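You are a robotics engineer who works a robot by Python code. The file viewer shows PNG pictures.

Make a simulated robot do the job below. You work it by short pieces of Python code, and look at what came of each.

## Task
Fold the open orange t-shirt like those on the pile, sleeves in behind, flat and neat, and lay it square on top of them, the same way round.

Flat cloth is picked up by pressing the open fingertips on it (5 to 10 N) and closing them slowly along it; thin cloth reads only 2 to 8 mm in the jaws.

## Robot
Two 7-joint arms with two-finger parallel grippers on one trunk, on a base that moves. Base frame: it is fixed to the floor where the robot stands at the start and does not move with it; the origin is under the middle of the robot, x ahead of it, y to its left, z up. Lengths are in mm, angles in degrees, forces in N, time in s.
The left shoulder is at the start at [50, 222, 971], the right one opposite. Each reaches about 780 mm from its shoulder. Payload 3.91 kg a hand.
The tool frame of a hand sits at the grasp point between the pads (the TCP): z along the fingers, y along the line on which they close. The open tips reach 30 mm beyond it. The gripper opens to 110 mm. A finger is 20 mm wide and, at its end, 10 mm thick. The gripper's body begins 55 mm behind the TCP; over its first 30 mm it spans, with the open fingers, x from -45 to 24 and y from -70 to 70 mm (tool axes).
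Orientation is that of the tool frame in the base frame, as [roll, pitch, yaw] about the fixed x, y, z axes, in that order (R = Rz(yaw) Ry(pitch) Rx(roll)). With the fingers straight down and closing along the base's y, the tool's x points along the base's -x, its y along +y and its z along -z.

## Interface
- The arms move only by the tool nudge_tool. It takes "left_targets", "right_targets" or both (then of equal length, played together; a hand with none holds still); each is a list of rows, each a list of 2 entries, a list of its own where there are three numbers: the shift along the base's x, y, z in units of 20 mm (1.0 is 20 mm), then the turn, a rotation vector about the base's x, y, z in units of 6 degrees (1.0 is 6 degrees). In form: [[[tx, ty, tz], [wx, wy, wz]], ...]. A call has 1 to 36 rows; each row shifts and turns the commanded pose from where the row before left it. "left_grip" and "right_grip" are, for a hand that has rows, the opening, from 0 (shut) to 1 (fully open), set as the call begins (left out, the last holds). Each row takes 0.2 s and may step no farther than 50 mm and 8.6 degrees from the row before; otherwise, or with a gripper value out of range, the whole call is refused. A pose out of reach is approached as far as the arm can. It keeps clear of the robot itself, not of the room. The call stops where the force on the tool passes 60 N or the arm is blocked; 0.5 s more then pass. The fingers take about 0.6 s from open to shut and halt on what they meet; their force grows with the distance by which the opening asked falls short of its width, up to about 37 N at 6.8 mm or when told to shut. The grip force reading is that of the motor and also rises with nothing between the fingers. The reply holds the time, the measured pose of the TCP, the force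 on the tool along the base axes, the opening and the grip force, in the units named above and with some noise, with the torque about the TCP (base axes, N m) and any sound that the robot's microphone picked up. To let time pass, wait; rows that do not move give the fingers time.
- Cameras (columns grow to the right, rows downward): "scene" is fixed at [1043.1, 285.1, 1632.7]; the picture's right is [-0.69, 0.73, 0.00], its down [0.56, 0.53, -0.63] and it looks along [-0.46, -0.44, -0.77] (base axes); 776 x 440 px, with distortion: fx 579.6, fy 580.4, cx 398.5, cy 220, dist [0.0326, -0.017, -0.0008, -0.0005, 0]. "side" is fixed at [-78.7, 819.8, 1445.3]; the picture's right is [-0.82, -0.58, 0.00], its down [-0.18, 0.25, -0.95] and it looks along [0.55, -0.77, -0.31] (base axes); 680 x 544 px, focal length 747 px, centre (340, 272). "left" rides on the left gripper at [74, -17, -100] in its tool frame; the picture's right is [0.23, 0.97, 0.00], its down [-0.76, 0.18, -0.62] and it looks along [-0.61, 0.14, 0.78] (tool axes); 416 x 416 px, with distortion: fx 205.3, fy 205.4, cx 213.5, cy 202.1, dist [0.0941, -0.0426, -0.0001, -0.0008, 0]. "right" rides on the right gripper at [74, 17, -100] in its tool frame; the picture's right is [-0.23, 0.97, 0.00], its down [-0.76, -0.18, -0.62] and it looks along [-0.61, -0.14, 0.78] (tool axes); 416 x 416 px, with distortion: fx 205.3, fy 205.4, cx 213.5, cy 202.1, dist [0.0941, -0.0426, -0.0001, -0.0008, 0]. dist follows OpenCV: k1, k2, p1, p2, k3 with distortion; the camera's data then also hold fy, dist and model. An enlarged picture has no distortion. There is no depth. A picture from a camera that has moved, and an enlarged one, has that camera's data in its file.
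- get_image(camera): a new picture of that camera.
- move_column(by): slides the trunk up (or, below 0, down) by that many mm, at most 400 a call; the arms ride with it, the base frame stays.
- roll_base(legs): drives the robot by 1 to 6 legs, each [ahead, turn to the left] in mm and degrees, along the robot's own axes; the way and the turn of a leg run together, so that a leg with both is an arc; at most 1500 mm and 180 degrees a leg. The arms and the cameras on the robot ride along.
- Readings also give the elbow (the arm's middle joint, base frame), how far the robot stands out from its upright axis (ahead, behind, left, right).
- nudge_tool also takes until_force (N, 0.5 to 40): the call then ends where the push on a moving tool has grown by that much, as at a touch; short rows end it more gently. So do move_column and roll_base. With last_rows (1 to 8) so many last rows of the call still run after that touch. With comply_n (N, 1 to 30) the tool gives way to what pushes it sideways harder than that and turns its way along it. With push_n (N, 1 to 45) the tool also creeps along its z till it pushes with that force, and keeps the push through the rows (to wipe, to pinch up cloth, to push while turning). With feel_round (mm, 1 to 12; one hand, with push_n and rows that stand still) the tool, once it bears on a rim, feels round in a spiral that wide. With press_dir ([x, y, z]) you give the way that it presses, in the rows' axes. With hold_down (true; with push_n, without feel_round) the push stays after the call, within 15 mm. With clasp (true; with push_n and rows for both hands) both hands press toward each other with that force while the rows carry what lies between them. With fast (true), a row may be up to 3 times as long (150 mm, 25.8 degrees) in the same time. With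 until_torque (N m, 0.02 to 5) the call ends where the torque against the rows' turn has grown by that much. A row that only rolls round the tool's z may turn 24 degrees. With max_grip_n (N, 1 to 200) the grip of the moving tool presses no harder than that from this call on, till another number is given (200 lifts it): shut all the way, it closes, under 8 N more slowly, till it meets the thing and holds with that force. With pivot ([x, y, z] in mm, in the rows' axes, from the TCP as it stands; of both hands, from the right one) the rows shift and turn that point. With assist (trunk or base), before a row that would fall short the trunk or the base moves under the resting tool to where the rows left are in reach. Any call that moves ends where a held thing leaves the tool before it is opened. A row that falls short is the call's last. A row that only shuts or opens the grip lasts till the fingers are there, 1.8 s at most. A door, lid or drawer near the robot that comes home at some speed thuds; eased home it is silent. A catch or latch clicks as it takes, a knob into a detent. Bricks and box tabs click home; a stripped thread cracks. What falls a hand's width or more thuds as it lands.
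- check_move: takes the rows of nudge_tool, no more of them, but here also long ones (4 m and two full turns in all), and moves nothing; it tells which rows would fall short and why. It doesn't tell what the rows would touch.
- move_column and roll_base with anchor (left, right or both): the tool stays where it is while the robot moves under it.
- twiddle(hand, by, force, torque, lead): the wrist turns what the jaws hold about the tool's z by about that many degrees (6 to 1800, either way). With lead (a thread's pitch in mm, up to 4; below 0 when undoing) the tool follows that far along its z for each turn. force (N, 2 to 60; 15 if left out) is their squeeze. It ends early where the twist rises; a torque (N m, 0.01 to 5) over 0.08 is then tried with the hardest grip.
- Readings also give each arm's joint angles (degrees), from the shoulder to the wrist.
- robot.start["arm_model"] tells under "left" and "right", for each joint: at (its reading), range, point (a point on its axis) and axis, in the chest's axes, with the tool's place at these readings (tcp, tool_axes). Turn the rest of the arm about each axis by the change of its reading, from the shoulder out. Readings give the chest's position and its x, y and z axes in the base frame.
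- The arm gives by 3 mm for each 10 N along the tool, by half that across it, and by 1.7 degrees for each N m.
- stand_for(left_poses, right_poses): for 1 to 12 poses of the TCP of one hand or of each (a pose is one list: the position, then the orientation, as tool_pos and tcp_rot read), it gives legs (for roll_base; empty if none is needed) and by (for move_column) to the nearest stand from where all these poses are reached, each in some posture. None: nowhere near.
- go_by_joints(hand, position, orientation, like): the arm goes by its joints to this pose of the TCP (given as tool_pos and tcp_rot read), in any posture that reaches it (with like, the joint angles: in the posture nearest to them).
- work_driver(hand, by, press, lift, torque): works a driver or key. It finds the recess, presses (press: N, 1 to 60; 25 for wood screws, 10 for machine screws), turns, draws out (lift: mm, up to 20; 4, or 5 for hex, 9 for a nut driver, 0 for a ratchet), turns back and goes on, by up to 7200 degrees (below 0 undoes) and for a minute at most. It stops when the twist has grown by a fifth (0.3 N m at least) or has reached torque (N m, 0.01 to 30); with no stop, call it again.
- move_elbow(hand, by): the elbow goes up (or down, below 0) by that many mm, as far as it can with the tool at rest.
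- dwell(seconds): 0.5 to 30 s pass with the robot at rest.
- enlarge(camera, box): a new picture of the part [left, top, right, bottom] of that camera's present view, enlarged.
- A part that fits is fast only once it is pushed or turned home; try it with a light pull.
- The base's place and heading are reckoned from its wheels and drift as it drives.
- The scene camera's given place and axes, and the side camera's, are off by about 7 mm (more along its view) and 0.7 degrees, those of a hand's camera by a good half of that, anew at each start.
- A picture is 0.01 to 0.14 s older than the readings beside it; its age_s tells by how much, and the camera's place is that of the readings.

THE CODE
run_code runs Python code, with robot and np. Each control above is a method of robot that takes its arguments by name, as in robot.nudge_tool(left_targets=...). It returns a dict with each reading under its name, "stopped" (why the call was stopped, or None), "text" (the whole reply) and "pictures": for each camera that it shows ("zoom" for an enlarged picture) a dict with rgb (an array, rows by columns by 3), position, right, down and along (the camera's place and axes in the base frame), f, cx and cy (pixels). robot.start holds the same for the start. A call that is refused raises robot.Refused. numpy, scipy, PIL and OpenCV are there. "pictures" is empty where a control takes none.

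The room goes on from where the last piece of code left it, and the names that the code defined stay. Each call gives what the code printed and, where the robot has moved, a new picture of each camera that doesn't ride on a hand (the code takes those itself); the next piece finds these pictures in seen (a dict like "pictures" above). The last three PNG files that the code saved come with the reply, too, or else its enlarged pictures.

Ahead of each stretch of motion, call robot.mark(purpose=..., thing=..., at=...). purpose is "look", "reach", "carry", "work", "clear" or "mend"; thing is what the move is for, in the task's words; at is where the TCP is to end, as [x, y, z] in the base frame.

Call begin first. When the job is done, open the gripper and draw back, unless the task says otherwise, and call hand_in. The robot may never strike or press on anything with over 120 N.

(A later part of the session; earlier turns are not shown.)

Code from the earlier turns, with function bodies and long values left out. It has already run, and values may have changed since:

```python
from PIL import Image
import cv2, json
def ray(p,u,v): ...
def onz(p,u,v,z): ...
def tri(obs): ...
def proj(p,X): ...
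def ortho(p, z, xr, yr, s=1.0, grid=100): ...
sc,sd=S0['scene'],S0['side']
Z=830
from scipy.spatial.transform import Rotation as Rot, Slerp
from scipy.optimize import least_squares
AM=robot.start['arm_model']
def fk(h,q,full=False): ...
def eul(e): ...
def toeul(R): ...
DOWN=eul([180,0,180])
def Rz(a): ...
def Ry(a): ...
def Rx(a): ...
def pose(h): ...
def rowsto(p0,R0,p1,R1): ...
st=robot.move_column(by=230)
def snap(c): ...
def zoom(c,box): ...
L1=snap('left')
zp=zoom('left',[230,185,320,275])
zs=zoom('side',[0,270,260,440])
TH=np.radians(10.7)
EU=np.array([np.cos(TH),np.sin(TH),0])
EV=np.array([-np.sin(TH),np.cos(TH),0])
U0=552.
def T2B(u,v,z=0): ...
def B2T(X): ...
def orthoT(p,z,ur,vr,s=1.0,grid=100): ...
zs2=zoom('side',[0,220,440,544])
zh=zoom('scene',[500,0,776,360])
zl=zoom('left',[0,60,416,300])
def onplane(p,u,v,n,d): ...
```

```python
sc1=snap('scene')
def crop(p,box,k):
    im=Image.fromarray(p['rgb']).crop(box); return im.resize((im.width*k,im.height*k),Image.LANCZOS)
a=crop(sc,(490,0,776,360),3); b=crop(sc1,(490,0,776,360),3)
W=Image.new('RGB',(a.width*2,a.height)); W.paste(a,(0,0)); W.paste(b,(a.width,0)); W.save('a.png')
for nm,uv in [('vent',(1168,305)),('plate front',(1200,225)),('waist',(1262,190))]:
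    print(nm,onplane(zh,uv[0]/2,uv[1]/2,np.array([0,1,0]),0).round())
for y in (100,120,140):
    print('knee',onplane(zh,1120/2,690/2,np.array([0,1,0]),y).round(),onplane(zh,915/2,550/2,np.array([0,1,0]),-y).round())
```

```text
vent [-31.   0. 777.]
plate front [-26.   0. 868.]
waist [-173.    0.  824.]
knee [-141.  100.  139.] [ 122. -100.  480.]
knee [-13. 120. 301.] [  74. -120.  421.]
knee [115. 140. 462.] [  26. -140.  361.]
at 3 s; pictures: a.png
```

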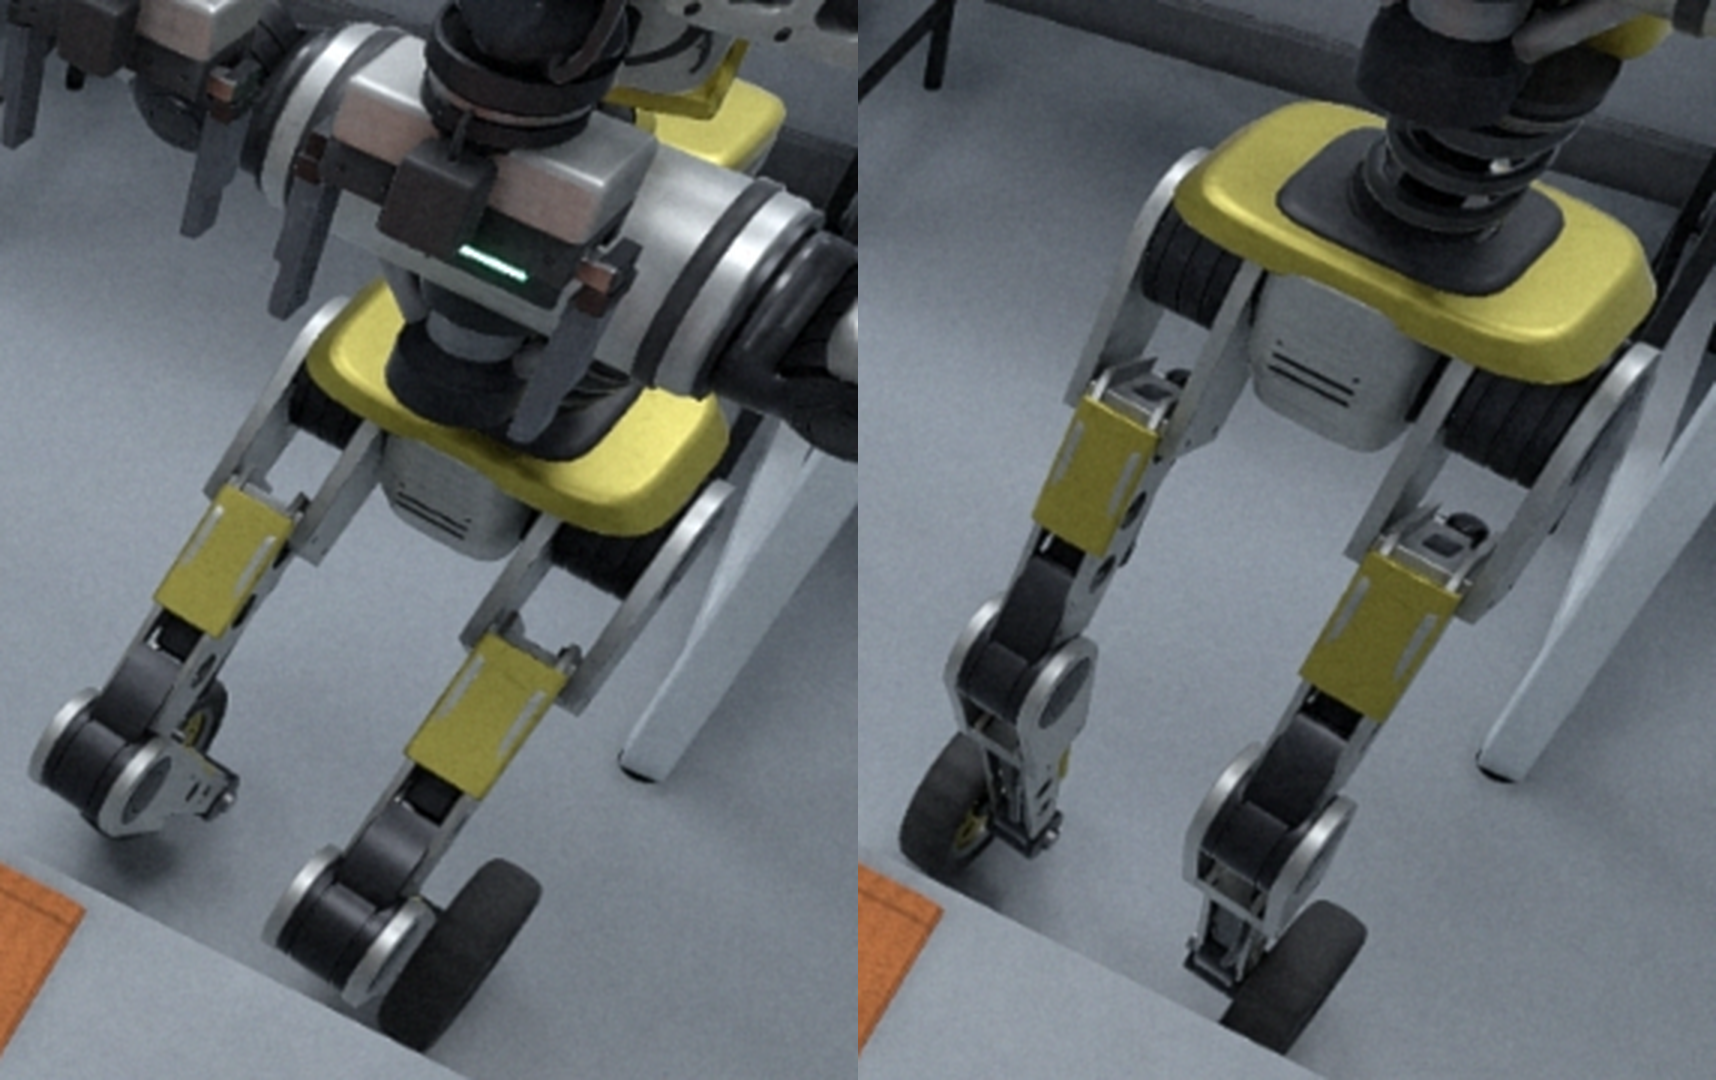

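```python
def simlegs(s,legs,n=20):
    x,y,h=s;out=[]
    for d,a in legs:
        for i in range(n):
            h+=a/n/2; x+=d/n*np.cos(np.radians(h)); y+=d/n*np.sin(np.radians(h)); h+=a/n/2; out.append((x,y,h))
    return np.array(out)
def baseT():
    x,y,h=st['robot x, y, heading']; t=B2T([x,y,0]); return t[0],t[1],h-np.degrees(TH)
s0=baseT(); print(s0)
def mk(z): return [[150,z[0]],[z[1],0],[z[2],90-s0[2]-z[0]]]
sol=least_squares(lambda z:np.r_[simlegs(s0,mk(z))[-1,:2]-[170,-1000],(z[2]-480)*0.1],[-60,1000,480])
legs=mk(sol.x); print(legs); tr=simlegs(s0,legs); print(tr[-1], 'corner clearance',np.hypot(tr[:,0]+12,tr[:,1]+675).min())
def ik(h,p,R,q0,wel=None):
    rg=np.array(AM[h]['range'])
    def f(q):
        T,A,pts=fk(h,q,True)
        e=np.r_[(T-p),200*Rot.from_matrix(A@R.as_matrix().T).as_rotvec(),0.01*(q-q0)]
        return e
    s=least_squares(f,np.clip(q0,rg[:,0]+2.1,rg[:,1]-2.1),bounds=(rg[:,0]+2,rg[:,1]-2))
    T,A,pts=fk(h,s.x,True)
    return s.x,np.linalg.norm(s.fun[:6]),pts
for h,y in [('right',170-650),('left',170-25)]:
    q=np.array(AM[h]['at'])
    for x,z,tilt in [(350,50,0),(370,-150,0),(370,-340,0),(350,-100,0),(300,100,20),(250,220,20),(400,50,20),(500,-60,20),(350,-200,40),(200,-345,45)]:
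        q,e,pts=ik(h,np.array([x,y,z]),Ry(-tilt)*Rz(-90)*DOWN,q)
        print(h,(x,z,tilt),q.round(),round(e,1),pts[3].round())
```

```text
(np.float64(-554.1440439715113), np.float64(4.272361811483911), np.float64(-10.799999999999999))
[[150, np.float64(-62.45226614112319)], [np.float64(999.728873660132), 0], [np.float64(480.0), np.float64(163.2522661411232)]]
[  170. -1000.    90.] corner clearance 249.89082244065693
right (350, 50, 0) [ 168.   67. -145.   83.  -69.  113.  -83.] 4.9 [  92. -492.  120.]
right (370, -150, 0) [ 149.   85. -145.   98.  -85.   93.  -79.] 0.0 [  84. -518.   25.]
right (370, -340, 0) [ 111.   76. -145.   91.  -85.   55.  -78.] 0.0 [ 134. -508.   14.]
right (350, -100, 0) [ 137.   88. -121.  100.  -86.  105.  -78.] 0.0 [  75. -519.   12.]
right (300, 100, 20) [ 33. 123.  -5.  96. -57.  95. -88.] 0.0 [ -21. -473.  145.]
right (250, 220, 20) [ 25. 135.   6.  73. -47. 111. -98.] 0.0 [ -21. -430.  202.]
right (400, 50, 20) [  6. 124.   4.  89. -56.  80. -89.] 0.0 [  53. -469.  168.]
right (500, -60, 20) [-27. 127.  13.  79. -53.  60. -92.] 0.0 [ 149. -457.  155.]
right (350, -200, 40) [  22.  121.  -58.  122. -104.   10.  -60.] 0.0 [   8. -486.  132.]
right (200, -345, 45) [  10.  109.  -94.  119.  -79.  -40. -106.] 0.0 [  35. -511.   75.]
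left (350, 50, 0) [ 140.   38. -105.  104.  132.  -98.  -26.] 0.0 [211. 392. 185.]
left (370, -150, 0) [ 121.   40. -117.  119.  108.  -74.  -19.] 0.0 [260. 401. 114.]
left (370, -340, 0) [  96.   33. -128.  112.   81.  -56.  -11.] 0.0 [307. 373.  15.]
left (350, -100, 0) [ 123.   43. -109.  121.  113.  -82.  -18.] 0.0 [245. 412. 121.]
left (300, 100, 20) [149.  44. -93. 116. 126. -99. -15.] 0.0 [170. 414. 195.]
left (250, 220, 20) [ 163.   36.  -93.   94.  138. -113.  -22.] 0.0 [124. 380. 242.]
left (400, 50, 20) [ 142.   40. -106.  109.  114.  -88.  -25.] 0.0 [204. 399. 185.]
left (500, -60, 20) [ 125.   35. -114.   99.  100.  -73.  -30.] 0.0 [263. 376. 141.]
left (350, -200, 40) [  92.   43. -106.  142.   43.  -90.   14.] 22.9 [280. 412.   2.]
left (200, -345, 45) [  49.   34. -135.  142.  -23. -113.   30.] 3.1 [ 232.  376. -179.]
at 3 s; pictures: none, as the robot has not moved
```

```python
def mk(z): return [[40,float(z[0])],[float(z[1]),0],[float(z[2]),float(90-s0[2]-z[0])]]
sol=least_squares(lambda z:np.r_[simlegs(s0,mk(z))[-1,:2]-[110,-1040],(z[2]-560)*0.1],[-60,1000,480])
legs=mk(sol.x); print(legs); tr=simlegs(s0,legs); print(tr[-1], 'corner clearance',np.hypot(tr[:,0]+12,tr[:,1]+675).min(), tr[:,1].min())
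robot.mark(purpose='reach',thing='open orange t-shirt',at=list(map(float,T2B(32,-645,1361))))
st=robot.roll_base(legs=legs); print(st['text']); print(baseT())
L2=snap('left');R2=snap('right')
W=Image.new('RGB',(1664,832)); W.paste(Image.fromarray(L2['rgb']).resize((832,832),Image.LANCZOS),(0,0)); W.paste(Image.fromarray(R2['rgb']).resize((832,832),Image.LANCZOS),(832,0)); W.save('a.png')
Image.fromarray(np.hstack([orthoT(L2,Z,(-100,800),(-800,0),1.2,50),orthoT(R2,Z,(-100,800),(-800,0),1.2,50)])).save('b.png')
```

```text
[[40, -65.65116282663452], [1093.7950254582981, 0], [560.0, 166.45116282663452]]
[  110. -1040.    90.] corner clearance 347.5476871015831 -1232.8622114044774
time: 18.7
left_tool_pos: [707.1, -557.3, 1361.9]
left_tcp_rot: [180.0, 0.0, -79.9]
left_force: [1.4, -1.4, 1.8]
left_moment: [0.14, 0.2, 0.04]
left_opening: 109.9
left_grasp_force: 0.1
left_joint angles: [151.3, 11.8, -119.6, 65.8, 148.3, -106.2, 46.2]
left_elbow: [555.0, -783.0, 1455.0]
right_tool_pos: [934.8, -601.8, 1313.3]
right_tcp_rot: [179.9, 0.0, -80.0]
right_force: [0.6, -0.4, 0.2]
right_moment: [0.03, 0.24, 0.22]
right_opening: 109.9
right_grasp_force: 0.1
right_joint angles: [154.9, 34.7, -110.8, 99.6, -36.3, 101.6, -119.4]
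right_elbow: [1194.0, -705.0, 1429.0]
trunk travel left (down, up): [-443.0, 39.0]
robot x, y, heading: [851.8, -937.4, 100.0]
stands out: [440.0, 290.0, 340.0, 440.0]
chest position: [852.5, -933.5, 1201.1]
chest axes: [[-0.1747, 0.9846, 0.0003], [-0.9846, -0.1747, 0.0], [0.0001, -0.0003, 1.0]]
cut short: leg 3
(np.float64(110.94569483341127), np.float64(-1079.2520584654196), np.float64(89.3))
at 19 s; pictures: scene, side, a.png, b.png
```

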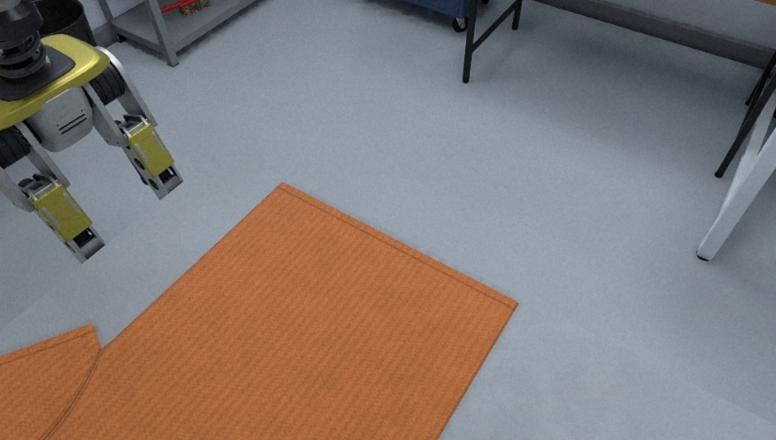

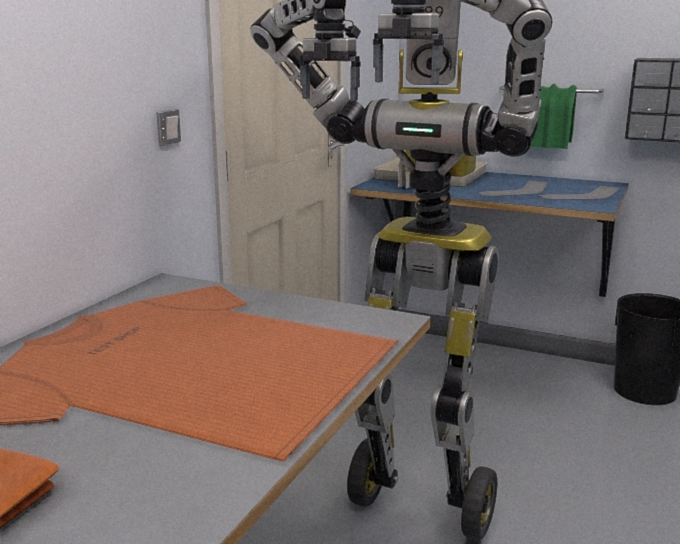

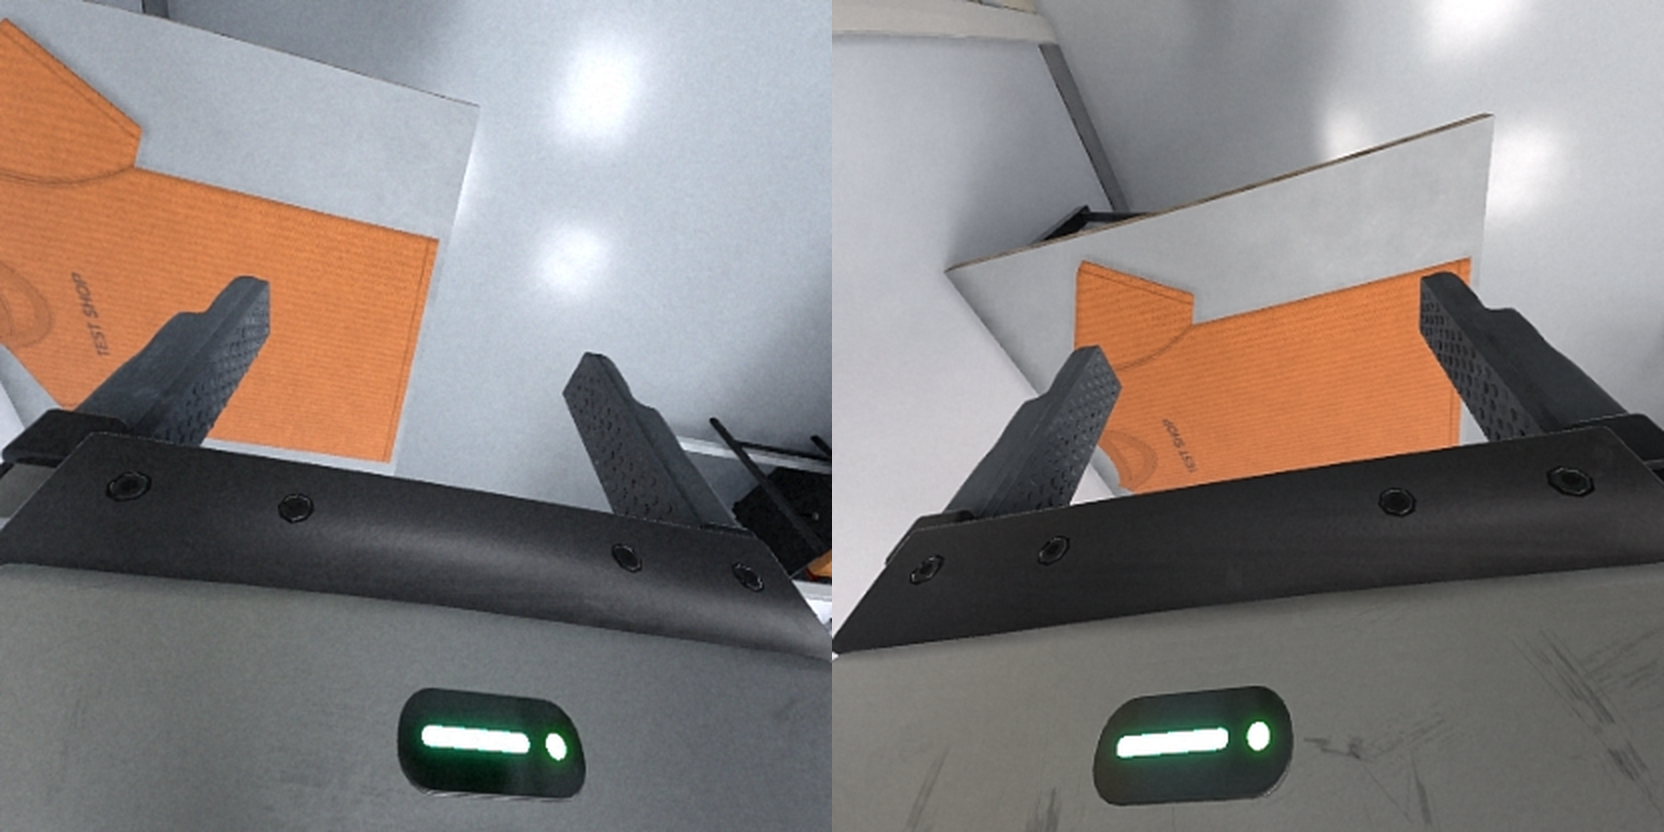

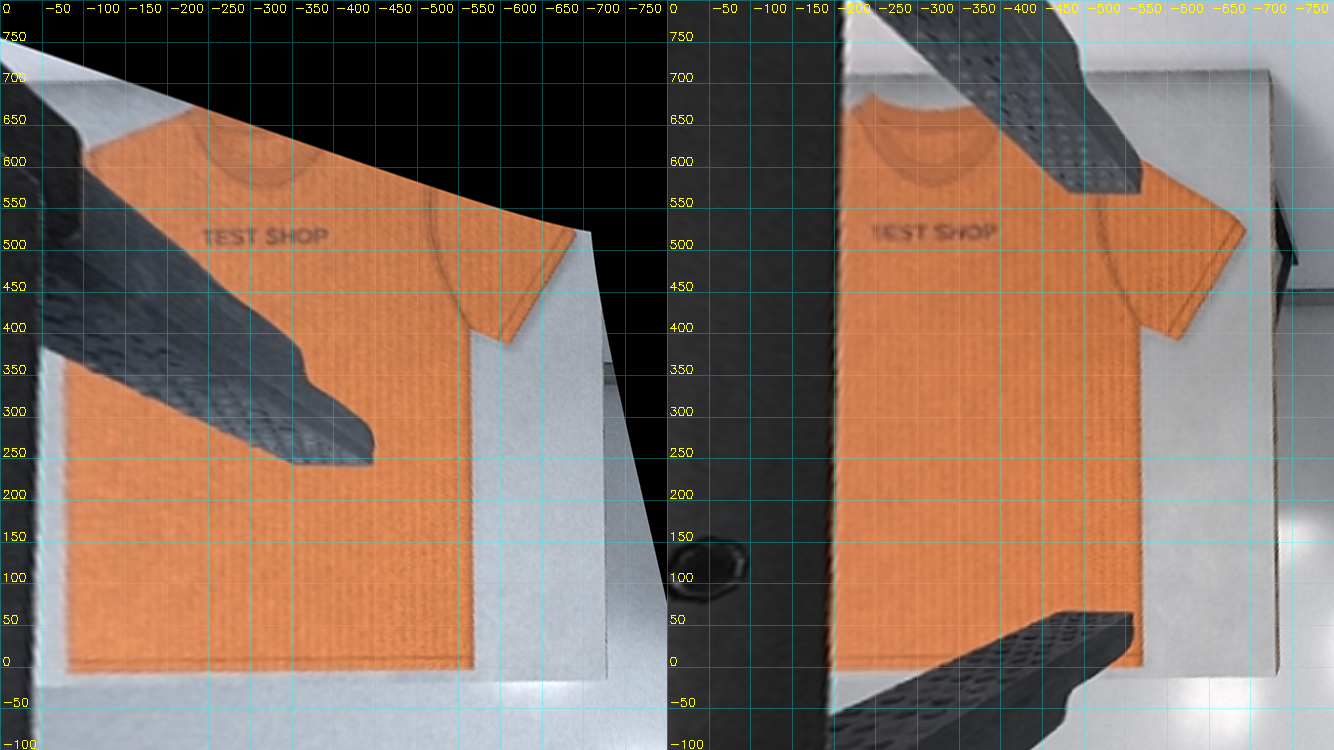

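```python
print(st['stopped'])
TH0,EU0,EV0,U00=TH,EU.copy(),EV.copy(),U0
V0=0.
def T2B(u,v,z=0): return (u+U0)*EU+(v+V0)*EV+np.array([0,0,z])
def B2T(X): X=np.asarray(X,float); return np.array([X@EU-U0,X@EV-V0,X[2]])
def setframe(th,u0,v0):
    global TH,EU,EV,U0,V0
    TH=th;EU=np.array([np.cos(TH),np.sin(TH),0]);EV=np.array([-np.sin(TH),np.cos(TH),0]);U0=u0;V0=v0
def refit(seenT,refT,fixrot=None):
    B=[T2B(*s) for s in seenT]
    def f(z):
        eu=np.array([np.cos(z[0]),np.sin(z[0]),0]);ev=np.array([-np.sin(z[0]),np.cos(z[0]),0])
        return np.concatenate([[b@eu-z[1]-r[0],b@ev-z[2]-r[1]] for b,r in zip(B,refT)])
    s=least_squares(f,[TH,U0,V0]); setframe(*s.x); print('frame',np.degrees(TH),U0,V0,s.fun.round(1))
def orthoT(p,z,ur,vr,s=1.0,grid=100,fixed=False):
    eu,ev,u0,v0=(EU0,EV0,U00,0) if fixed else (EU,EV,U0,V0)
    us=np.arange(ur[1],ur[0],-s); vs=np.arange(vr[1],vr[0],-s)
    U,V=np.meshgrid(us,vs,indexing='ij')
    X=(U.ravel()[:,None]+u0)*eu+(V.ravel()[:,None]+v0)*ev+np.array([0,0,z])
    uv=proj(p,X).astype(np.float32)
    im=np.ascontiguousarray(cv2.remap(p['rgb'],uv[:,0].reshape(U.shape),uv[:,1].reshape(U.shape),cv2.INTER_CUBIC))
    if grid:
        ov=im.copy()
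        for x in range(int(np.ceil(ur[0]/grid))*grid,int(ur[1])+1,grid):
            r=int(round((ur[1]-x)/s)); cv2.line(ov,(0,r),(im.shape[1],r),(0,255,255),1)
            for I in(im,ov): cv2.putText(I,str(x),(2,r-2),0,0.4,(255,255,0),1)
        for y in range(int(np.ceil(vr[0]/grid))*grid,int(vr[1])+1,grid):
            c=int(round((vr[1]-y)/s)); cv2.line(ov,(c,0),(c,im.shape[0]),(0,255,255),1)
            for I in(im,ov): cv2.putText(I,str(y),(c+2,12),0,0.4,(255,255,0),1)
        im=cv2.addWeighted(im,0.7,ov,0.3,0)
    return im
refit([(-2,-568),(-7,-81),(-14,-728)],[(2,-518),(2,-30),(-13,-676)])
b=baseT(); print(b)
robot.mark(purpose='reach',thing='open orange t-shirt',at=list(map(float,T2B(35,-404,1361))))
st=robot.roll_base(legs=[[float(-800-b[1]),float(90-b[2])]]); print(st['text']); print(baseT())
L2=snap('left');R2=snap('right')
Image.fromarray(np.hstack([orthoT(L2,Z,(-100,800),(-750,150),1.2,50),orthoT(R2,Z,(-100,800),(-750,150),1.2,50)])).save('b.png')
```

```text
None
frame 11.383547166133146 541.8187884033922 -57.46115954083498 [-0.6  0.9  0.2 -0.   0.5 -0.9]
(np.float64(108.20439692083391), np.float64(-1029.6229487695325), np.float64(88.61645283386686))
time: 20.9
left_tool_pos: [652.6, -331.1, 1361.8]
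left_tcp_rot: [180.0, 0.0, -78.5]
left_force: [1.1, 0.5, 1.1]
left_moment: [-0.05, 0.24, 0.1]
left_opening: 109.9
left_grasp_force: 0.1
left_joint angles: [151.4, 11.8, -119.6, 65.8, 148.3, -106.2, 46.2]
left_elbow: [507.0, -560.0, 1455.0]
right_tool_pos: [881.4, -369.9, 1313.3]
right_tcp_rot: [179.9, 0.0, -78.5]
right_force: [-0.8, 1.1, 0.0]
right_moment: [-0.16, 0.16, 0.18]
right_opening: 109.9
right_grasp_force: 0.0
right_joint angles: [154.9, 34.7, -110.8, 99.6, -36.3, 101.6, -119.4]
right_elbow: [1143.0, -466.9, 1429.0]
trunk travel left (down, up): [-443.0, 39.0]
robot x, y, heading: [809.1, -704.7, 101.3]
stands out: [440.0, 290.0, 340.0, 440.0]
chest position: [807.5, -703.6, 1201.1]
chest axes: [[-0.1994, 0.9799, 0.0003], [-0.9799, -0.1994, -0.0001], [0.0, -0.0003, 1.0]]
(np.float64(112.27375418717895), np.float64(-793.072699707227), np.float64(89.91645283386686))
at 21 s; pictures: scene, side, b.png
```

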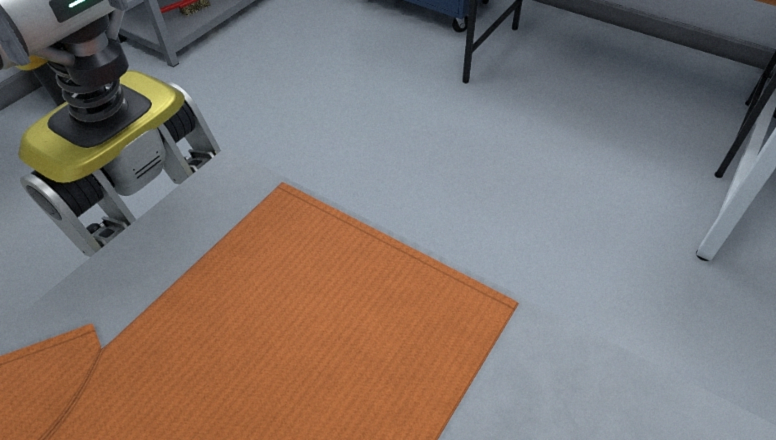

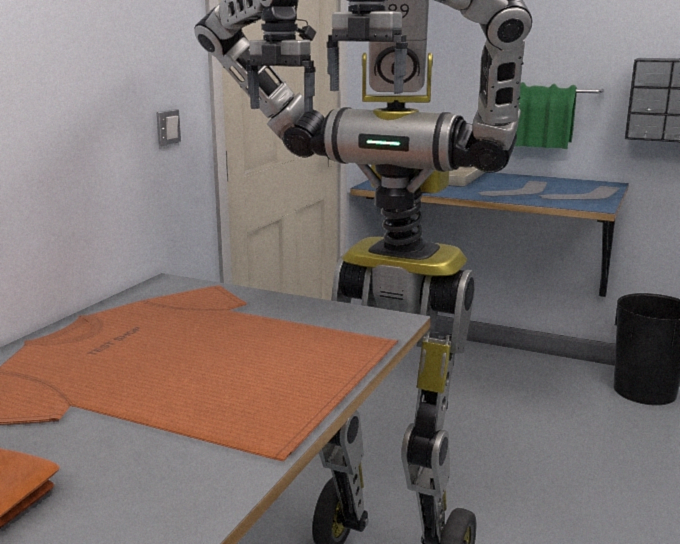

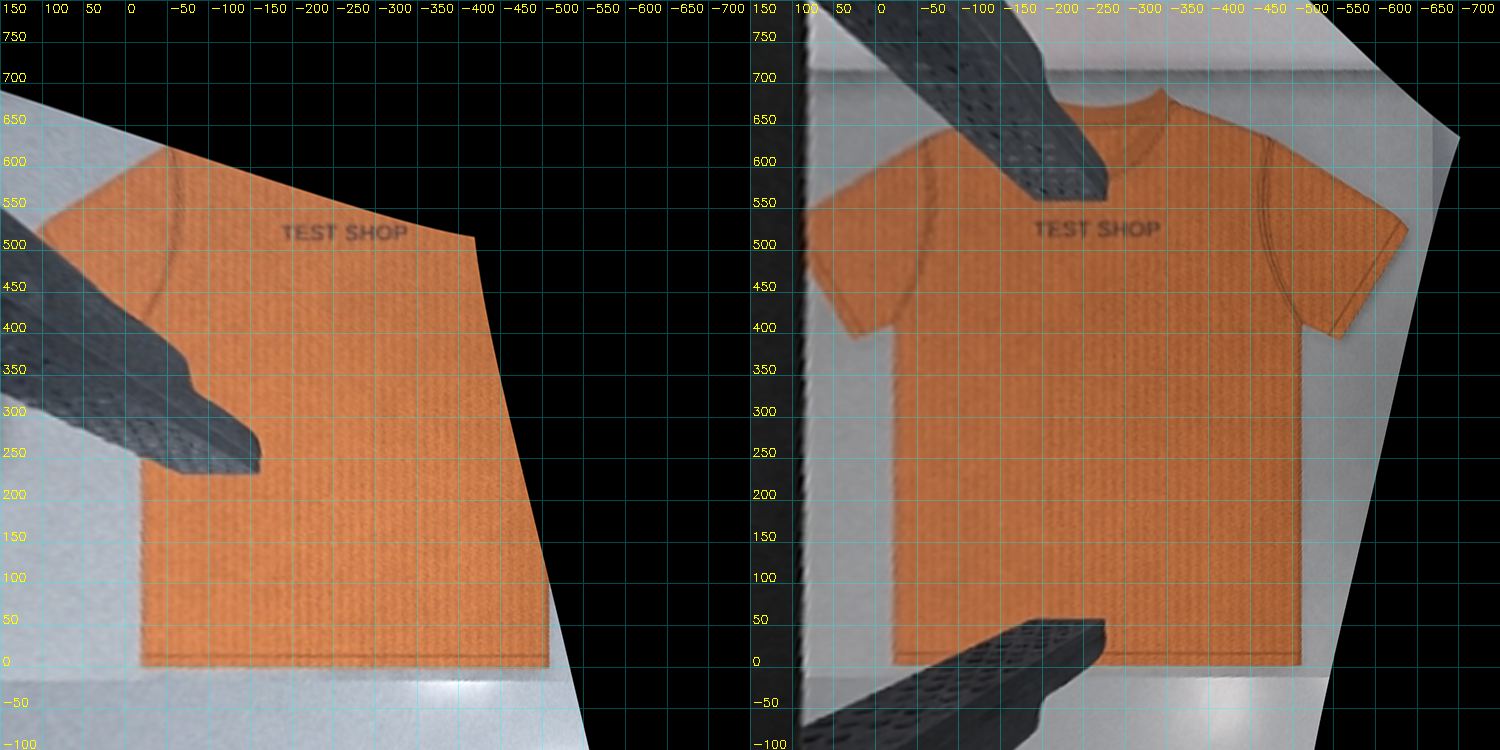

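```python
from scipy.interpolate import PchipInterpolator
def RT(tilt=0,yaw=0,pitch=0): return Rz(np.degrees(TH))*Rz(yaw)*Rx(tilt)*Ry(pitch)*DOWN
def path(h,wps,n,ease=True,ts=None):
    p0,R0=pose(h)
    Ps=np.array([p0]+[w[0] for w in wps]);Rs=Rot.concatenate([R0]+[w[1] for w in wps])
    if ts is None:
        d=np.linalg.norm(np.diff(Ps,axis=0),axis=1)+1e-3; ts=np.r_[0,np.cumsum(d)]/d.sum()
    t=np.arange(1,n+1)/n
    if ease: t=0.5*t+0.5*(3*t*t-2*t**3)
    t=np.clip(t,0,1)
    PP=PchipInterpolator(ts,Ps,axis=0)(t);RR=Slerp(ts,Rs)(t)
    rows=[];p,R=p0,R0
    for i in range(n):
        rows.append(rowsto(p,R,PP[i],RR[i]));p,R=PP[i],RR[i]
    return rows
ZERO=[[0,0,0],[0,0,0]]
def show():
    for h in['left','right']:
        f=np.array(st[h+'_force']);p,R=pose(h)
        zt=R.as_matrix()[:,2]
        print(h,'T',B2T(p).round(1),'z-axis',np.round([zt@EU,zt@EV,zt[2]],2),'F',np.round([f@EU,f@EV,f[2]],1),'open',st[h+'_opening'],'gf',st[h+'_grasp_force'],'elbow',B2T(st[h+'_elbow']).round(),'q',np.round(st[h+'_joint angles']))
    print('t',st['time'],'stopped',st['stopped'],'chest z',st['chest position'][2],[l for l in st['text'].split('\n') if not any(l.startswith(k) for k in('left_','right_','time','trunk','robot x','stands','chest'))])
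VL1=-406
rl=path('left',[(T2B(22,VL1,915),RT())],16); rr=path('right',[(T2B(560,-430,1100),RT(0,35)),(T2B(630,VL1,915),RT())],16)
print(robot.check_move(left_targets=rl,right_targets=rr)['text'])
# whole planned stroke
def longrows(h,wps):
    p,R=pose(h);rows=[]
    for q,S in wps: rows.append(rowsto(p,R,q,S));p,R=q,S
    return rows
plan=[(VL1,915,0),(VL1,860,0),(-400,1100,0),(-470,1400,20),(-260,1130,25),(-400,980,40),(-530,860,45)]
print(robot.check_move(left_targets=longrows('left',[(T2B(15,v,z),RT(t)) for v,z,t in plan]),right_targets=longrows('right',[(T2B(630,v,z),RT(t)) for v,z,t in plan]))['text'])
```

```text
every row is in reach
left hand would fall short: row 7 (row 7: the arm would meet the robot's body; short by 10.0 mm and 0.0 degrees; no clear posture reaches the last pose from here; it does with the base -100.0 mm ahead and 0.0 to the left; it does with the tool turned by [-15.0, -3.0, 0.0] degrees about the base axes; with assist the robot looks for a place from which the rows are in reach)
right hand would fall short: row 4 (row 4: joint 1, 6 at its end (1 is at the shoulder); short by 115.0 mm and 8.0 degrees; another posture of the arm reaches the last pose; with assist the robot looks for a place from which the rows are in reach)
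at 21 s; pictures: scene, side
```

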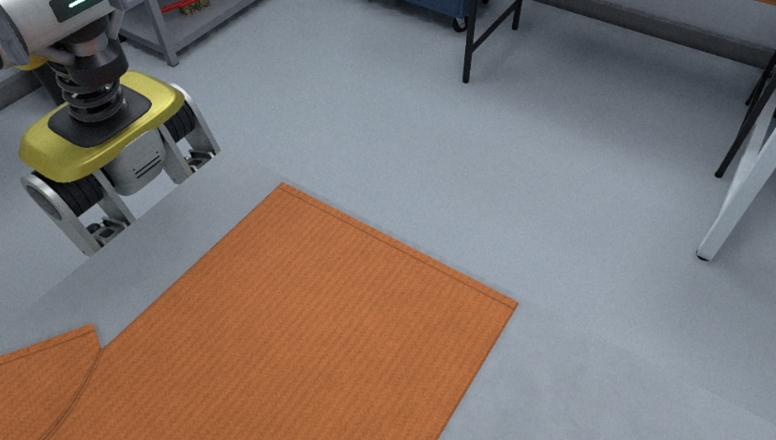

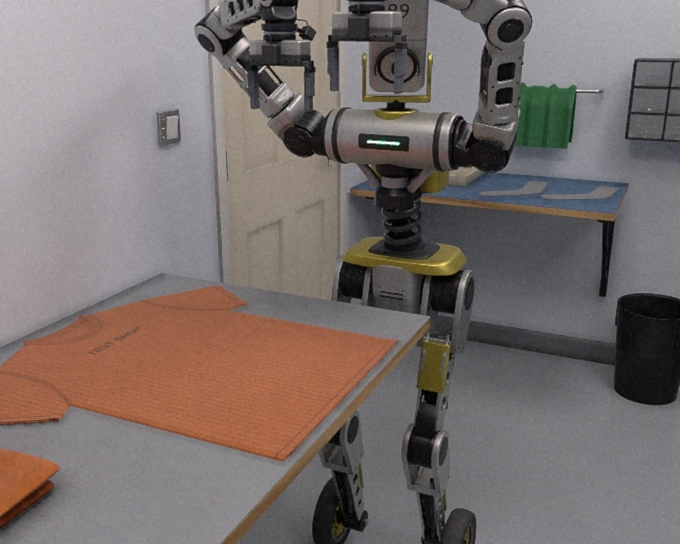

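```python
def chk(plan,ul=15,ur=625):
    t=robot.check_move(left_targets=longrows('left',[(T2B(ul,v,z),RT(t)) for v,z,t in plan]),right_targets=longrows('right',[(T2B(ur,v,z),RT(t)) for v,z,t in plan]))['text']
    return t
for top in [(-440,1380,35),(-440,1380,50),(-440,1380,65),(-400,1400,60),(-400,1400,75)]:
    plan=[(VL1,915,0),(VL1,860,0),(-400,1100,top[2]/2),top,(-220,1130,45),(-360,980,45),(-480,860,40)]
    print(top,chk(plan))
```

```text
(-440, 1380, 35) every row is in reach
(-440, 1380, 50) left hand would fall short: row 4 (row 4: the arm would meet the robot's body; short by 22.0 mm and 2.0 degrees; another posture of the arm reaches the last pose; with assist the robot looks for a place from which the rows are in reach)
(-440, 1380, 65) left hand would fall short: row 4 (row 4: the arm would meet the robot's body; short by 31.0 mm and 4.0 degrees; another posture of the arm reaches the last pose; with assist the robot looks for a place from which the rows are in reach)
(-400, 1400, 60) every row is in reach
(-400, 1400, 75) every row is in reach
at 21 s; pictures: scene, side
```

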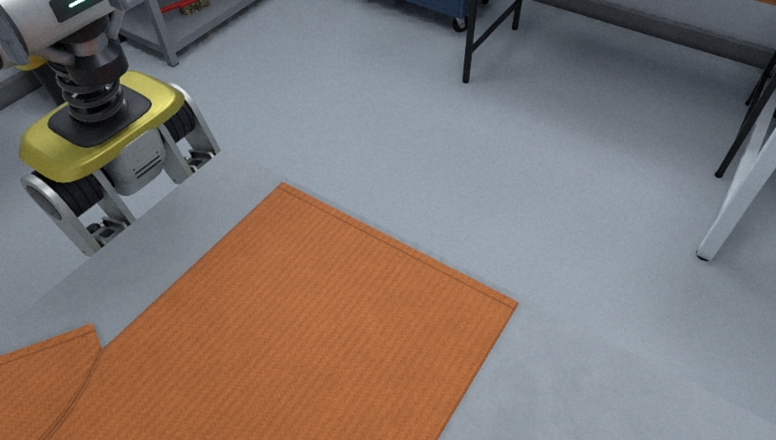

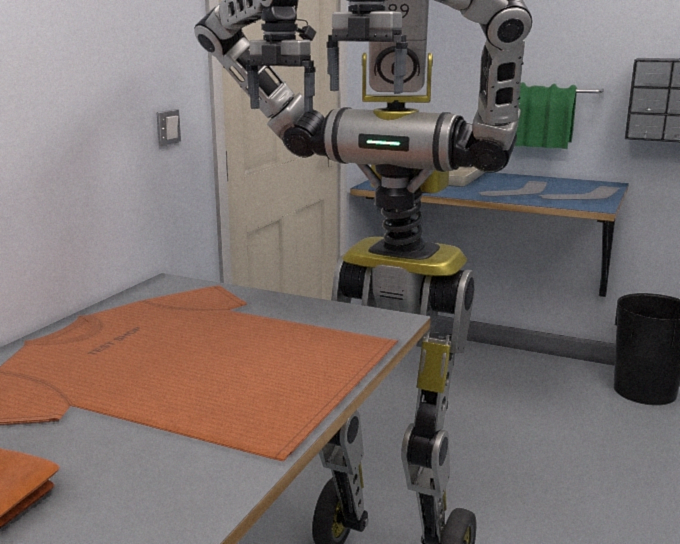

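```python
robot.mark(purpose='reach',thing='open orange t-shirt (hem and shoulder on the fold line)',at=list(map(float,T2B(630,VL1,860))))
rl=path('left',[(T2B(22,VL1,895),RT())],18); rr=path('right',[(T2B(560,-430,1100),RT(0,35)),(T2B(630,VL1,895),RT())],18)
st=robot.nudge_tool(left_targets=rl,right_targets=rr,left_grip=0.5,right_grip=0.5); show()
def hands(name='a.png'):
    global HL,HR
    HL=snap('left');HR=snap('right')
    W=Image.new('RGB',(1664,832)); W.paste(Image.fromarray(HL['rgb']).resize((832,832),Image.LANCZOS),(0,0)); W.paste(Image.fromarray(HR['rgb']).resize((832,832),Image.LANCZOS),(832,0)); W.save(name)
hands()
Image.fromarray(np.hstack([orthoT(HL,Z,(-80,120),(-560,-280),0.4,20),orthoT(HR,Z,(520,720),(-560,-280),0.4,20)])).save('b.png')
```

```text
left T [  21.8 -405.3  894.7] z-axis [-0. -0. -1.] F [0.8 0.8 2. ] open 54.9 gf 0.1 elbow [-210. -463. 1246.] q [ 102.   22. -127.  107.   92.  -56.  -10.]
right T [ 630.2 -405.   894.5] z-axis [ 0.  0. -1.] F [-0.3 -0.5  0.2] open 54.9 gf 0.0 elbow [ 623. -670. 1200.] q [  98.   80. -122.   84.  -86.   66.  -87.]
t 25.0 stopped None chest z 1201.3 ["left joints allow a turn about the tool's z of: [160.0, -180.0]", "right joints allow a turn about the tool's z of: [260.0, -80.0]"]
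at 25 s; pictures: scene, side, a.png, b.png
```

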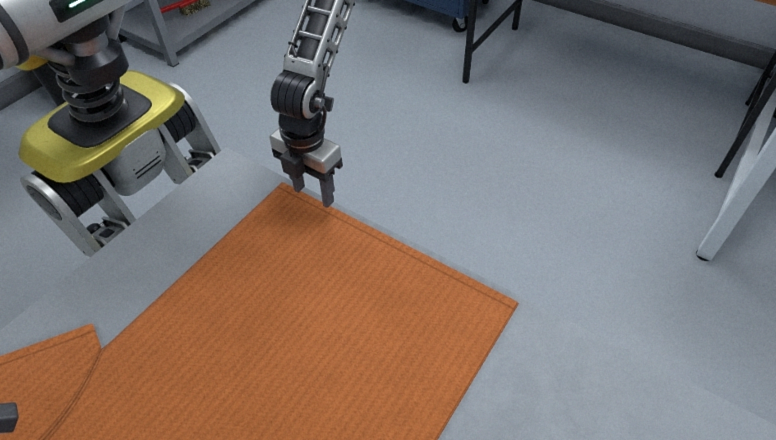

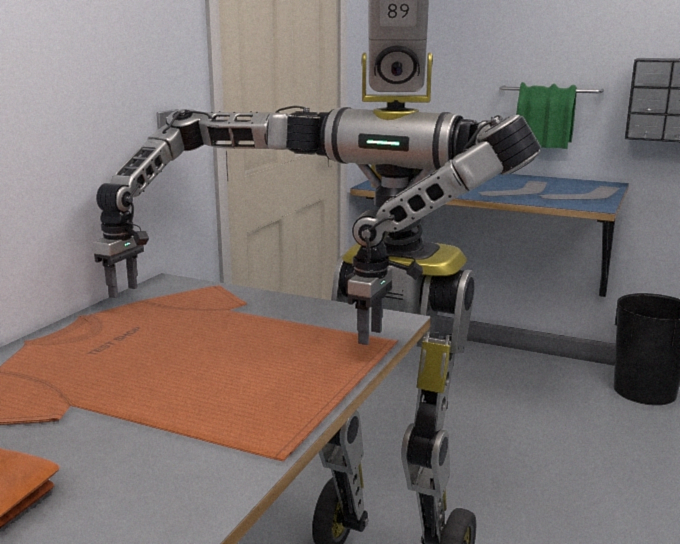

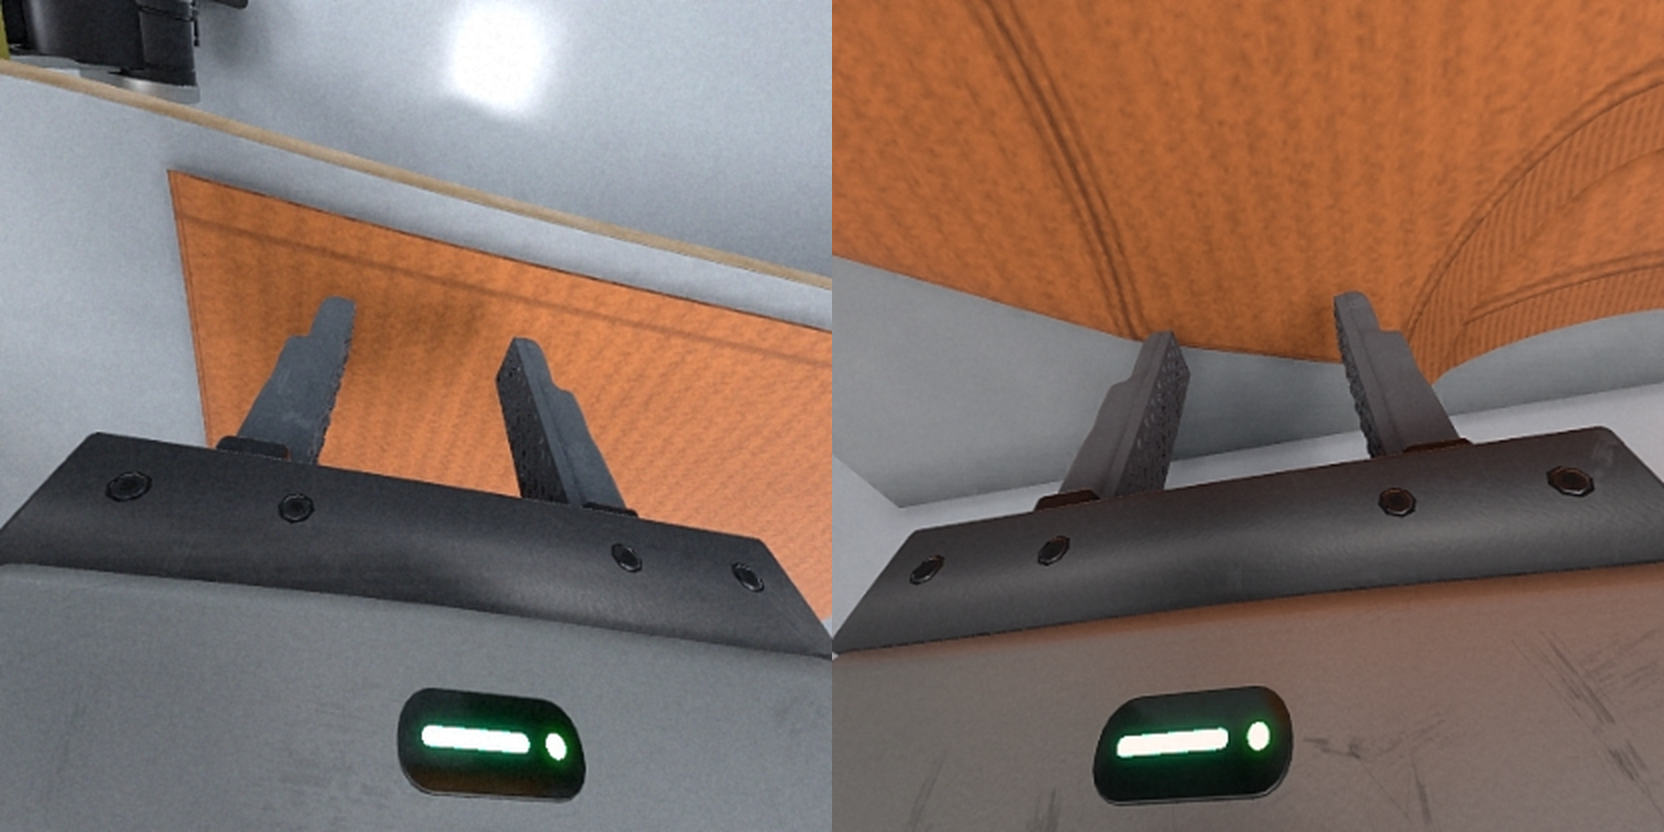

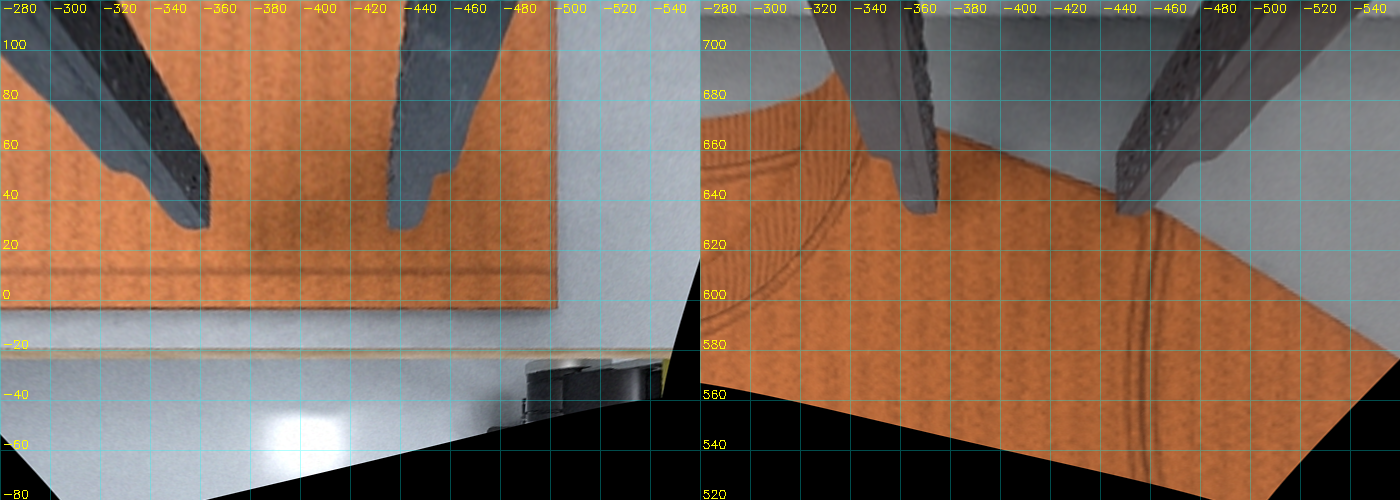

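```python
VL1=-401
rl=path('left',[(T2B(19,VL1,870),RT()),(T2B(19,VL1,848),RT())],10,ease=False); rr=path('right',[(T2B(630,VL1,870),RT()),(T2B(630,VL1,848),RT())],10,ease=False)
st=robot.nudge_tool(left_targets=rl,right_targets=rr,until_force=5); show()
```

```text
left T [  19.3 -401.   852.8] z-axis [ 0.  0. -1.] F [ 1.  -1.1  4. ] open 54.9 gf 0.0 elbow [-210. -460. 1208.] q [  94.   22. -126.  103.   85.  -55.  -10.]
right T [ 630.3 -401.7  852.8] z-axis [-0. -0. -1.] F [-0.8 -1.1  1.8] open 54.9 gf 0.2 elbow [ 617. -649. 1191.] q [  91.   76. -123.   79.  -83.   58.  -89.]
t 27.7 stopped stopped in row 10 (left hand): the force on the tool changed by as much as was asked; the commanded pose now lies on the row's line, as far along as the tool got chest z 1201.1 ["left joints allow a turn about the tool's z of: [160.0, -180.0]", "right joints allow a turn about the tool's z of: [260.0, -80.0]", "stopped in row 10 (left hand): the force on the tool changed by as much as was asked; the commanded pose now lies on the row's line, as far along as the tool got"]
at 28 s; pictures: scene, side
```

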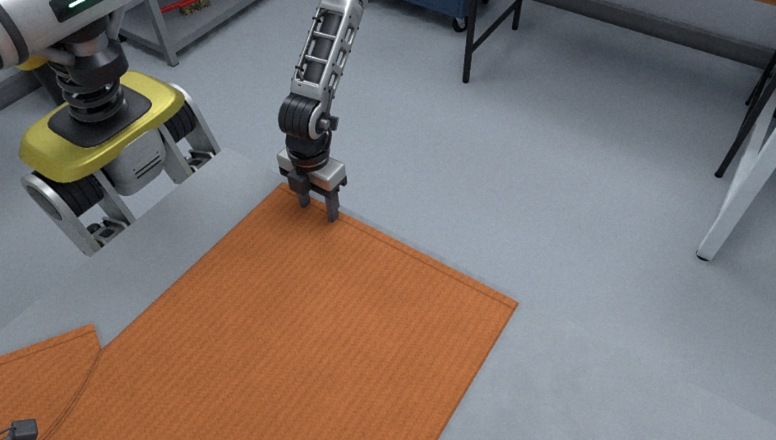

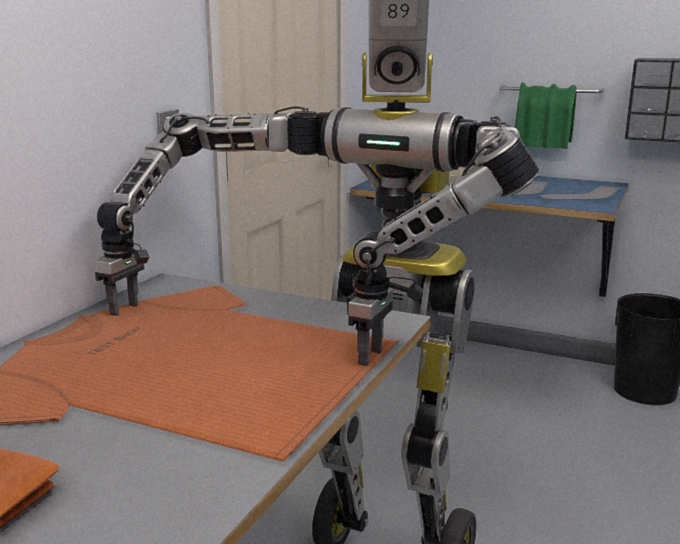

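```python
robot.mark(purpose='work',thing='open orange t-shirt (pinch up the fold line)',at=list(map(float,T2B(630,VL1,852))))
st=robot.nudge_tool(left_targets=[ZERO]*3,right_targets=[ZERO]*3,push_n=8); show()
for o in (44,33,22,13):
    st=robot.nudge_tool(left_targets=[ZERO],right_targets=[ZERO],push_n=8,left_grip=o/110,right_grip=o/110)
    print(o,[(st[h+'_opening'],st[h+'_grasp_force'],st[h+'_force'][2],st[h+'_tool_pos'][2]) for h in('left','right')],st['time'])
st=robot.nudge_tool(left_targets=[ZERO]*2,right_targets=[ZERO]*2,push_n=8,left_grip=0,right_grip=0); show()
hands()
```

```text
left T [  19.2 -401.1  852.3] z-axis [ 0.    0.01 -1.  ] F [ 0.7 -1.2 10.4] open 54.9 gf 0.0 elbow [-210. -460. 1207.] q [  94.   22. -126.  102.   85.  -55.  -10.]
right T [ 630.3 -401.8  852.3] z-axis [-0.  0. -1.] F [-0.4 -1.3  6.1] open 54.9 gf 0.0 elbow [ 617. -648. 1191.] q [  90.   75. -123.   78.  -82.   58.  -89.]
t 28.5 stopped None chest z 1201.3 ["left joints allow a turn about the tool's z of: [160.0, -180.0]", "right joints allow a turn about the tool's z of: [260.0, -80.0]"]
44 [(42.3, 1.0, 6.8, 852.5), (43.0, 0.7, 8.7, 852.2)] 29.2
33 [(32.5, 0.4, 8.2, 852.4), (33.2, 0.9, 7.4, 852.2)] 34.4
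22 [(20.3, 1.4, 7.4, 852.4), (20.6, 1.6, 8.0, 852.2)] 35.2
13 [(11.5, 2.4, 8.2, 852.4), (11.2, 2.1, 6.7, 852.2)] 36.4
left T [  19.6 -401.8  852.4] z-axis [ 0.    0.01 -1.  ] F [ 2.7 -1.2  6.9] open 3.8 gf 36.7 elbow [-210. -460. 1207.] q [  94.   22. -126.  103.   85.  -55.  -10.]
right T [ 629.9 -400.8  852.2] z-axis [-0.01  0.   -1.  ] F [-1.9  0.4  9.6] open 7.0 gf 23.7 elbow [ 616. -647. 1190.] q [  90.   75. -122.   78.  -82.   58.  -89.]
t 37.5 stopped None chest z 1201.2 ["left joints allow a turn about the tool's z of: [160.0, -180.0]", "right joints allow a turn about the tool's z of: [260.0, -80.0]"]
at 38 s; pictures: scene, side, a.png
```

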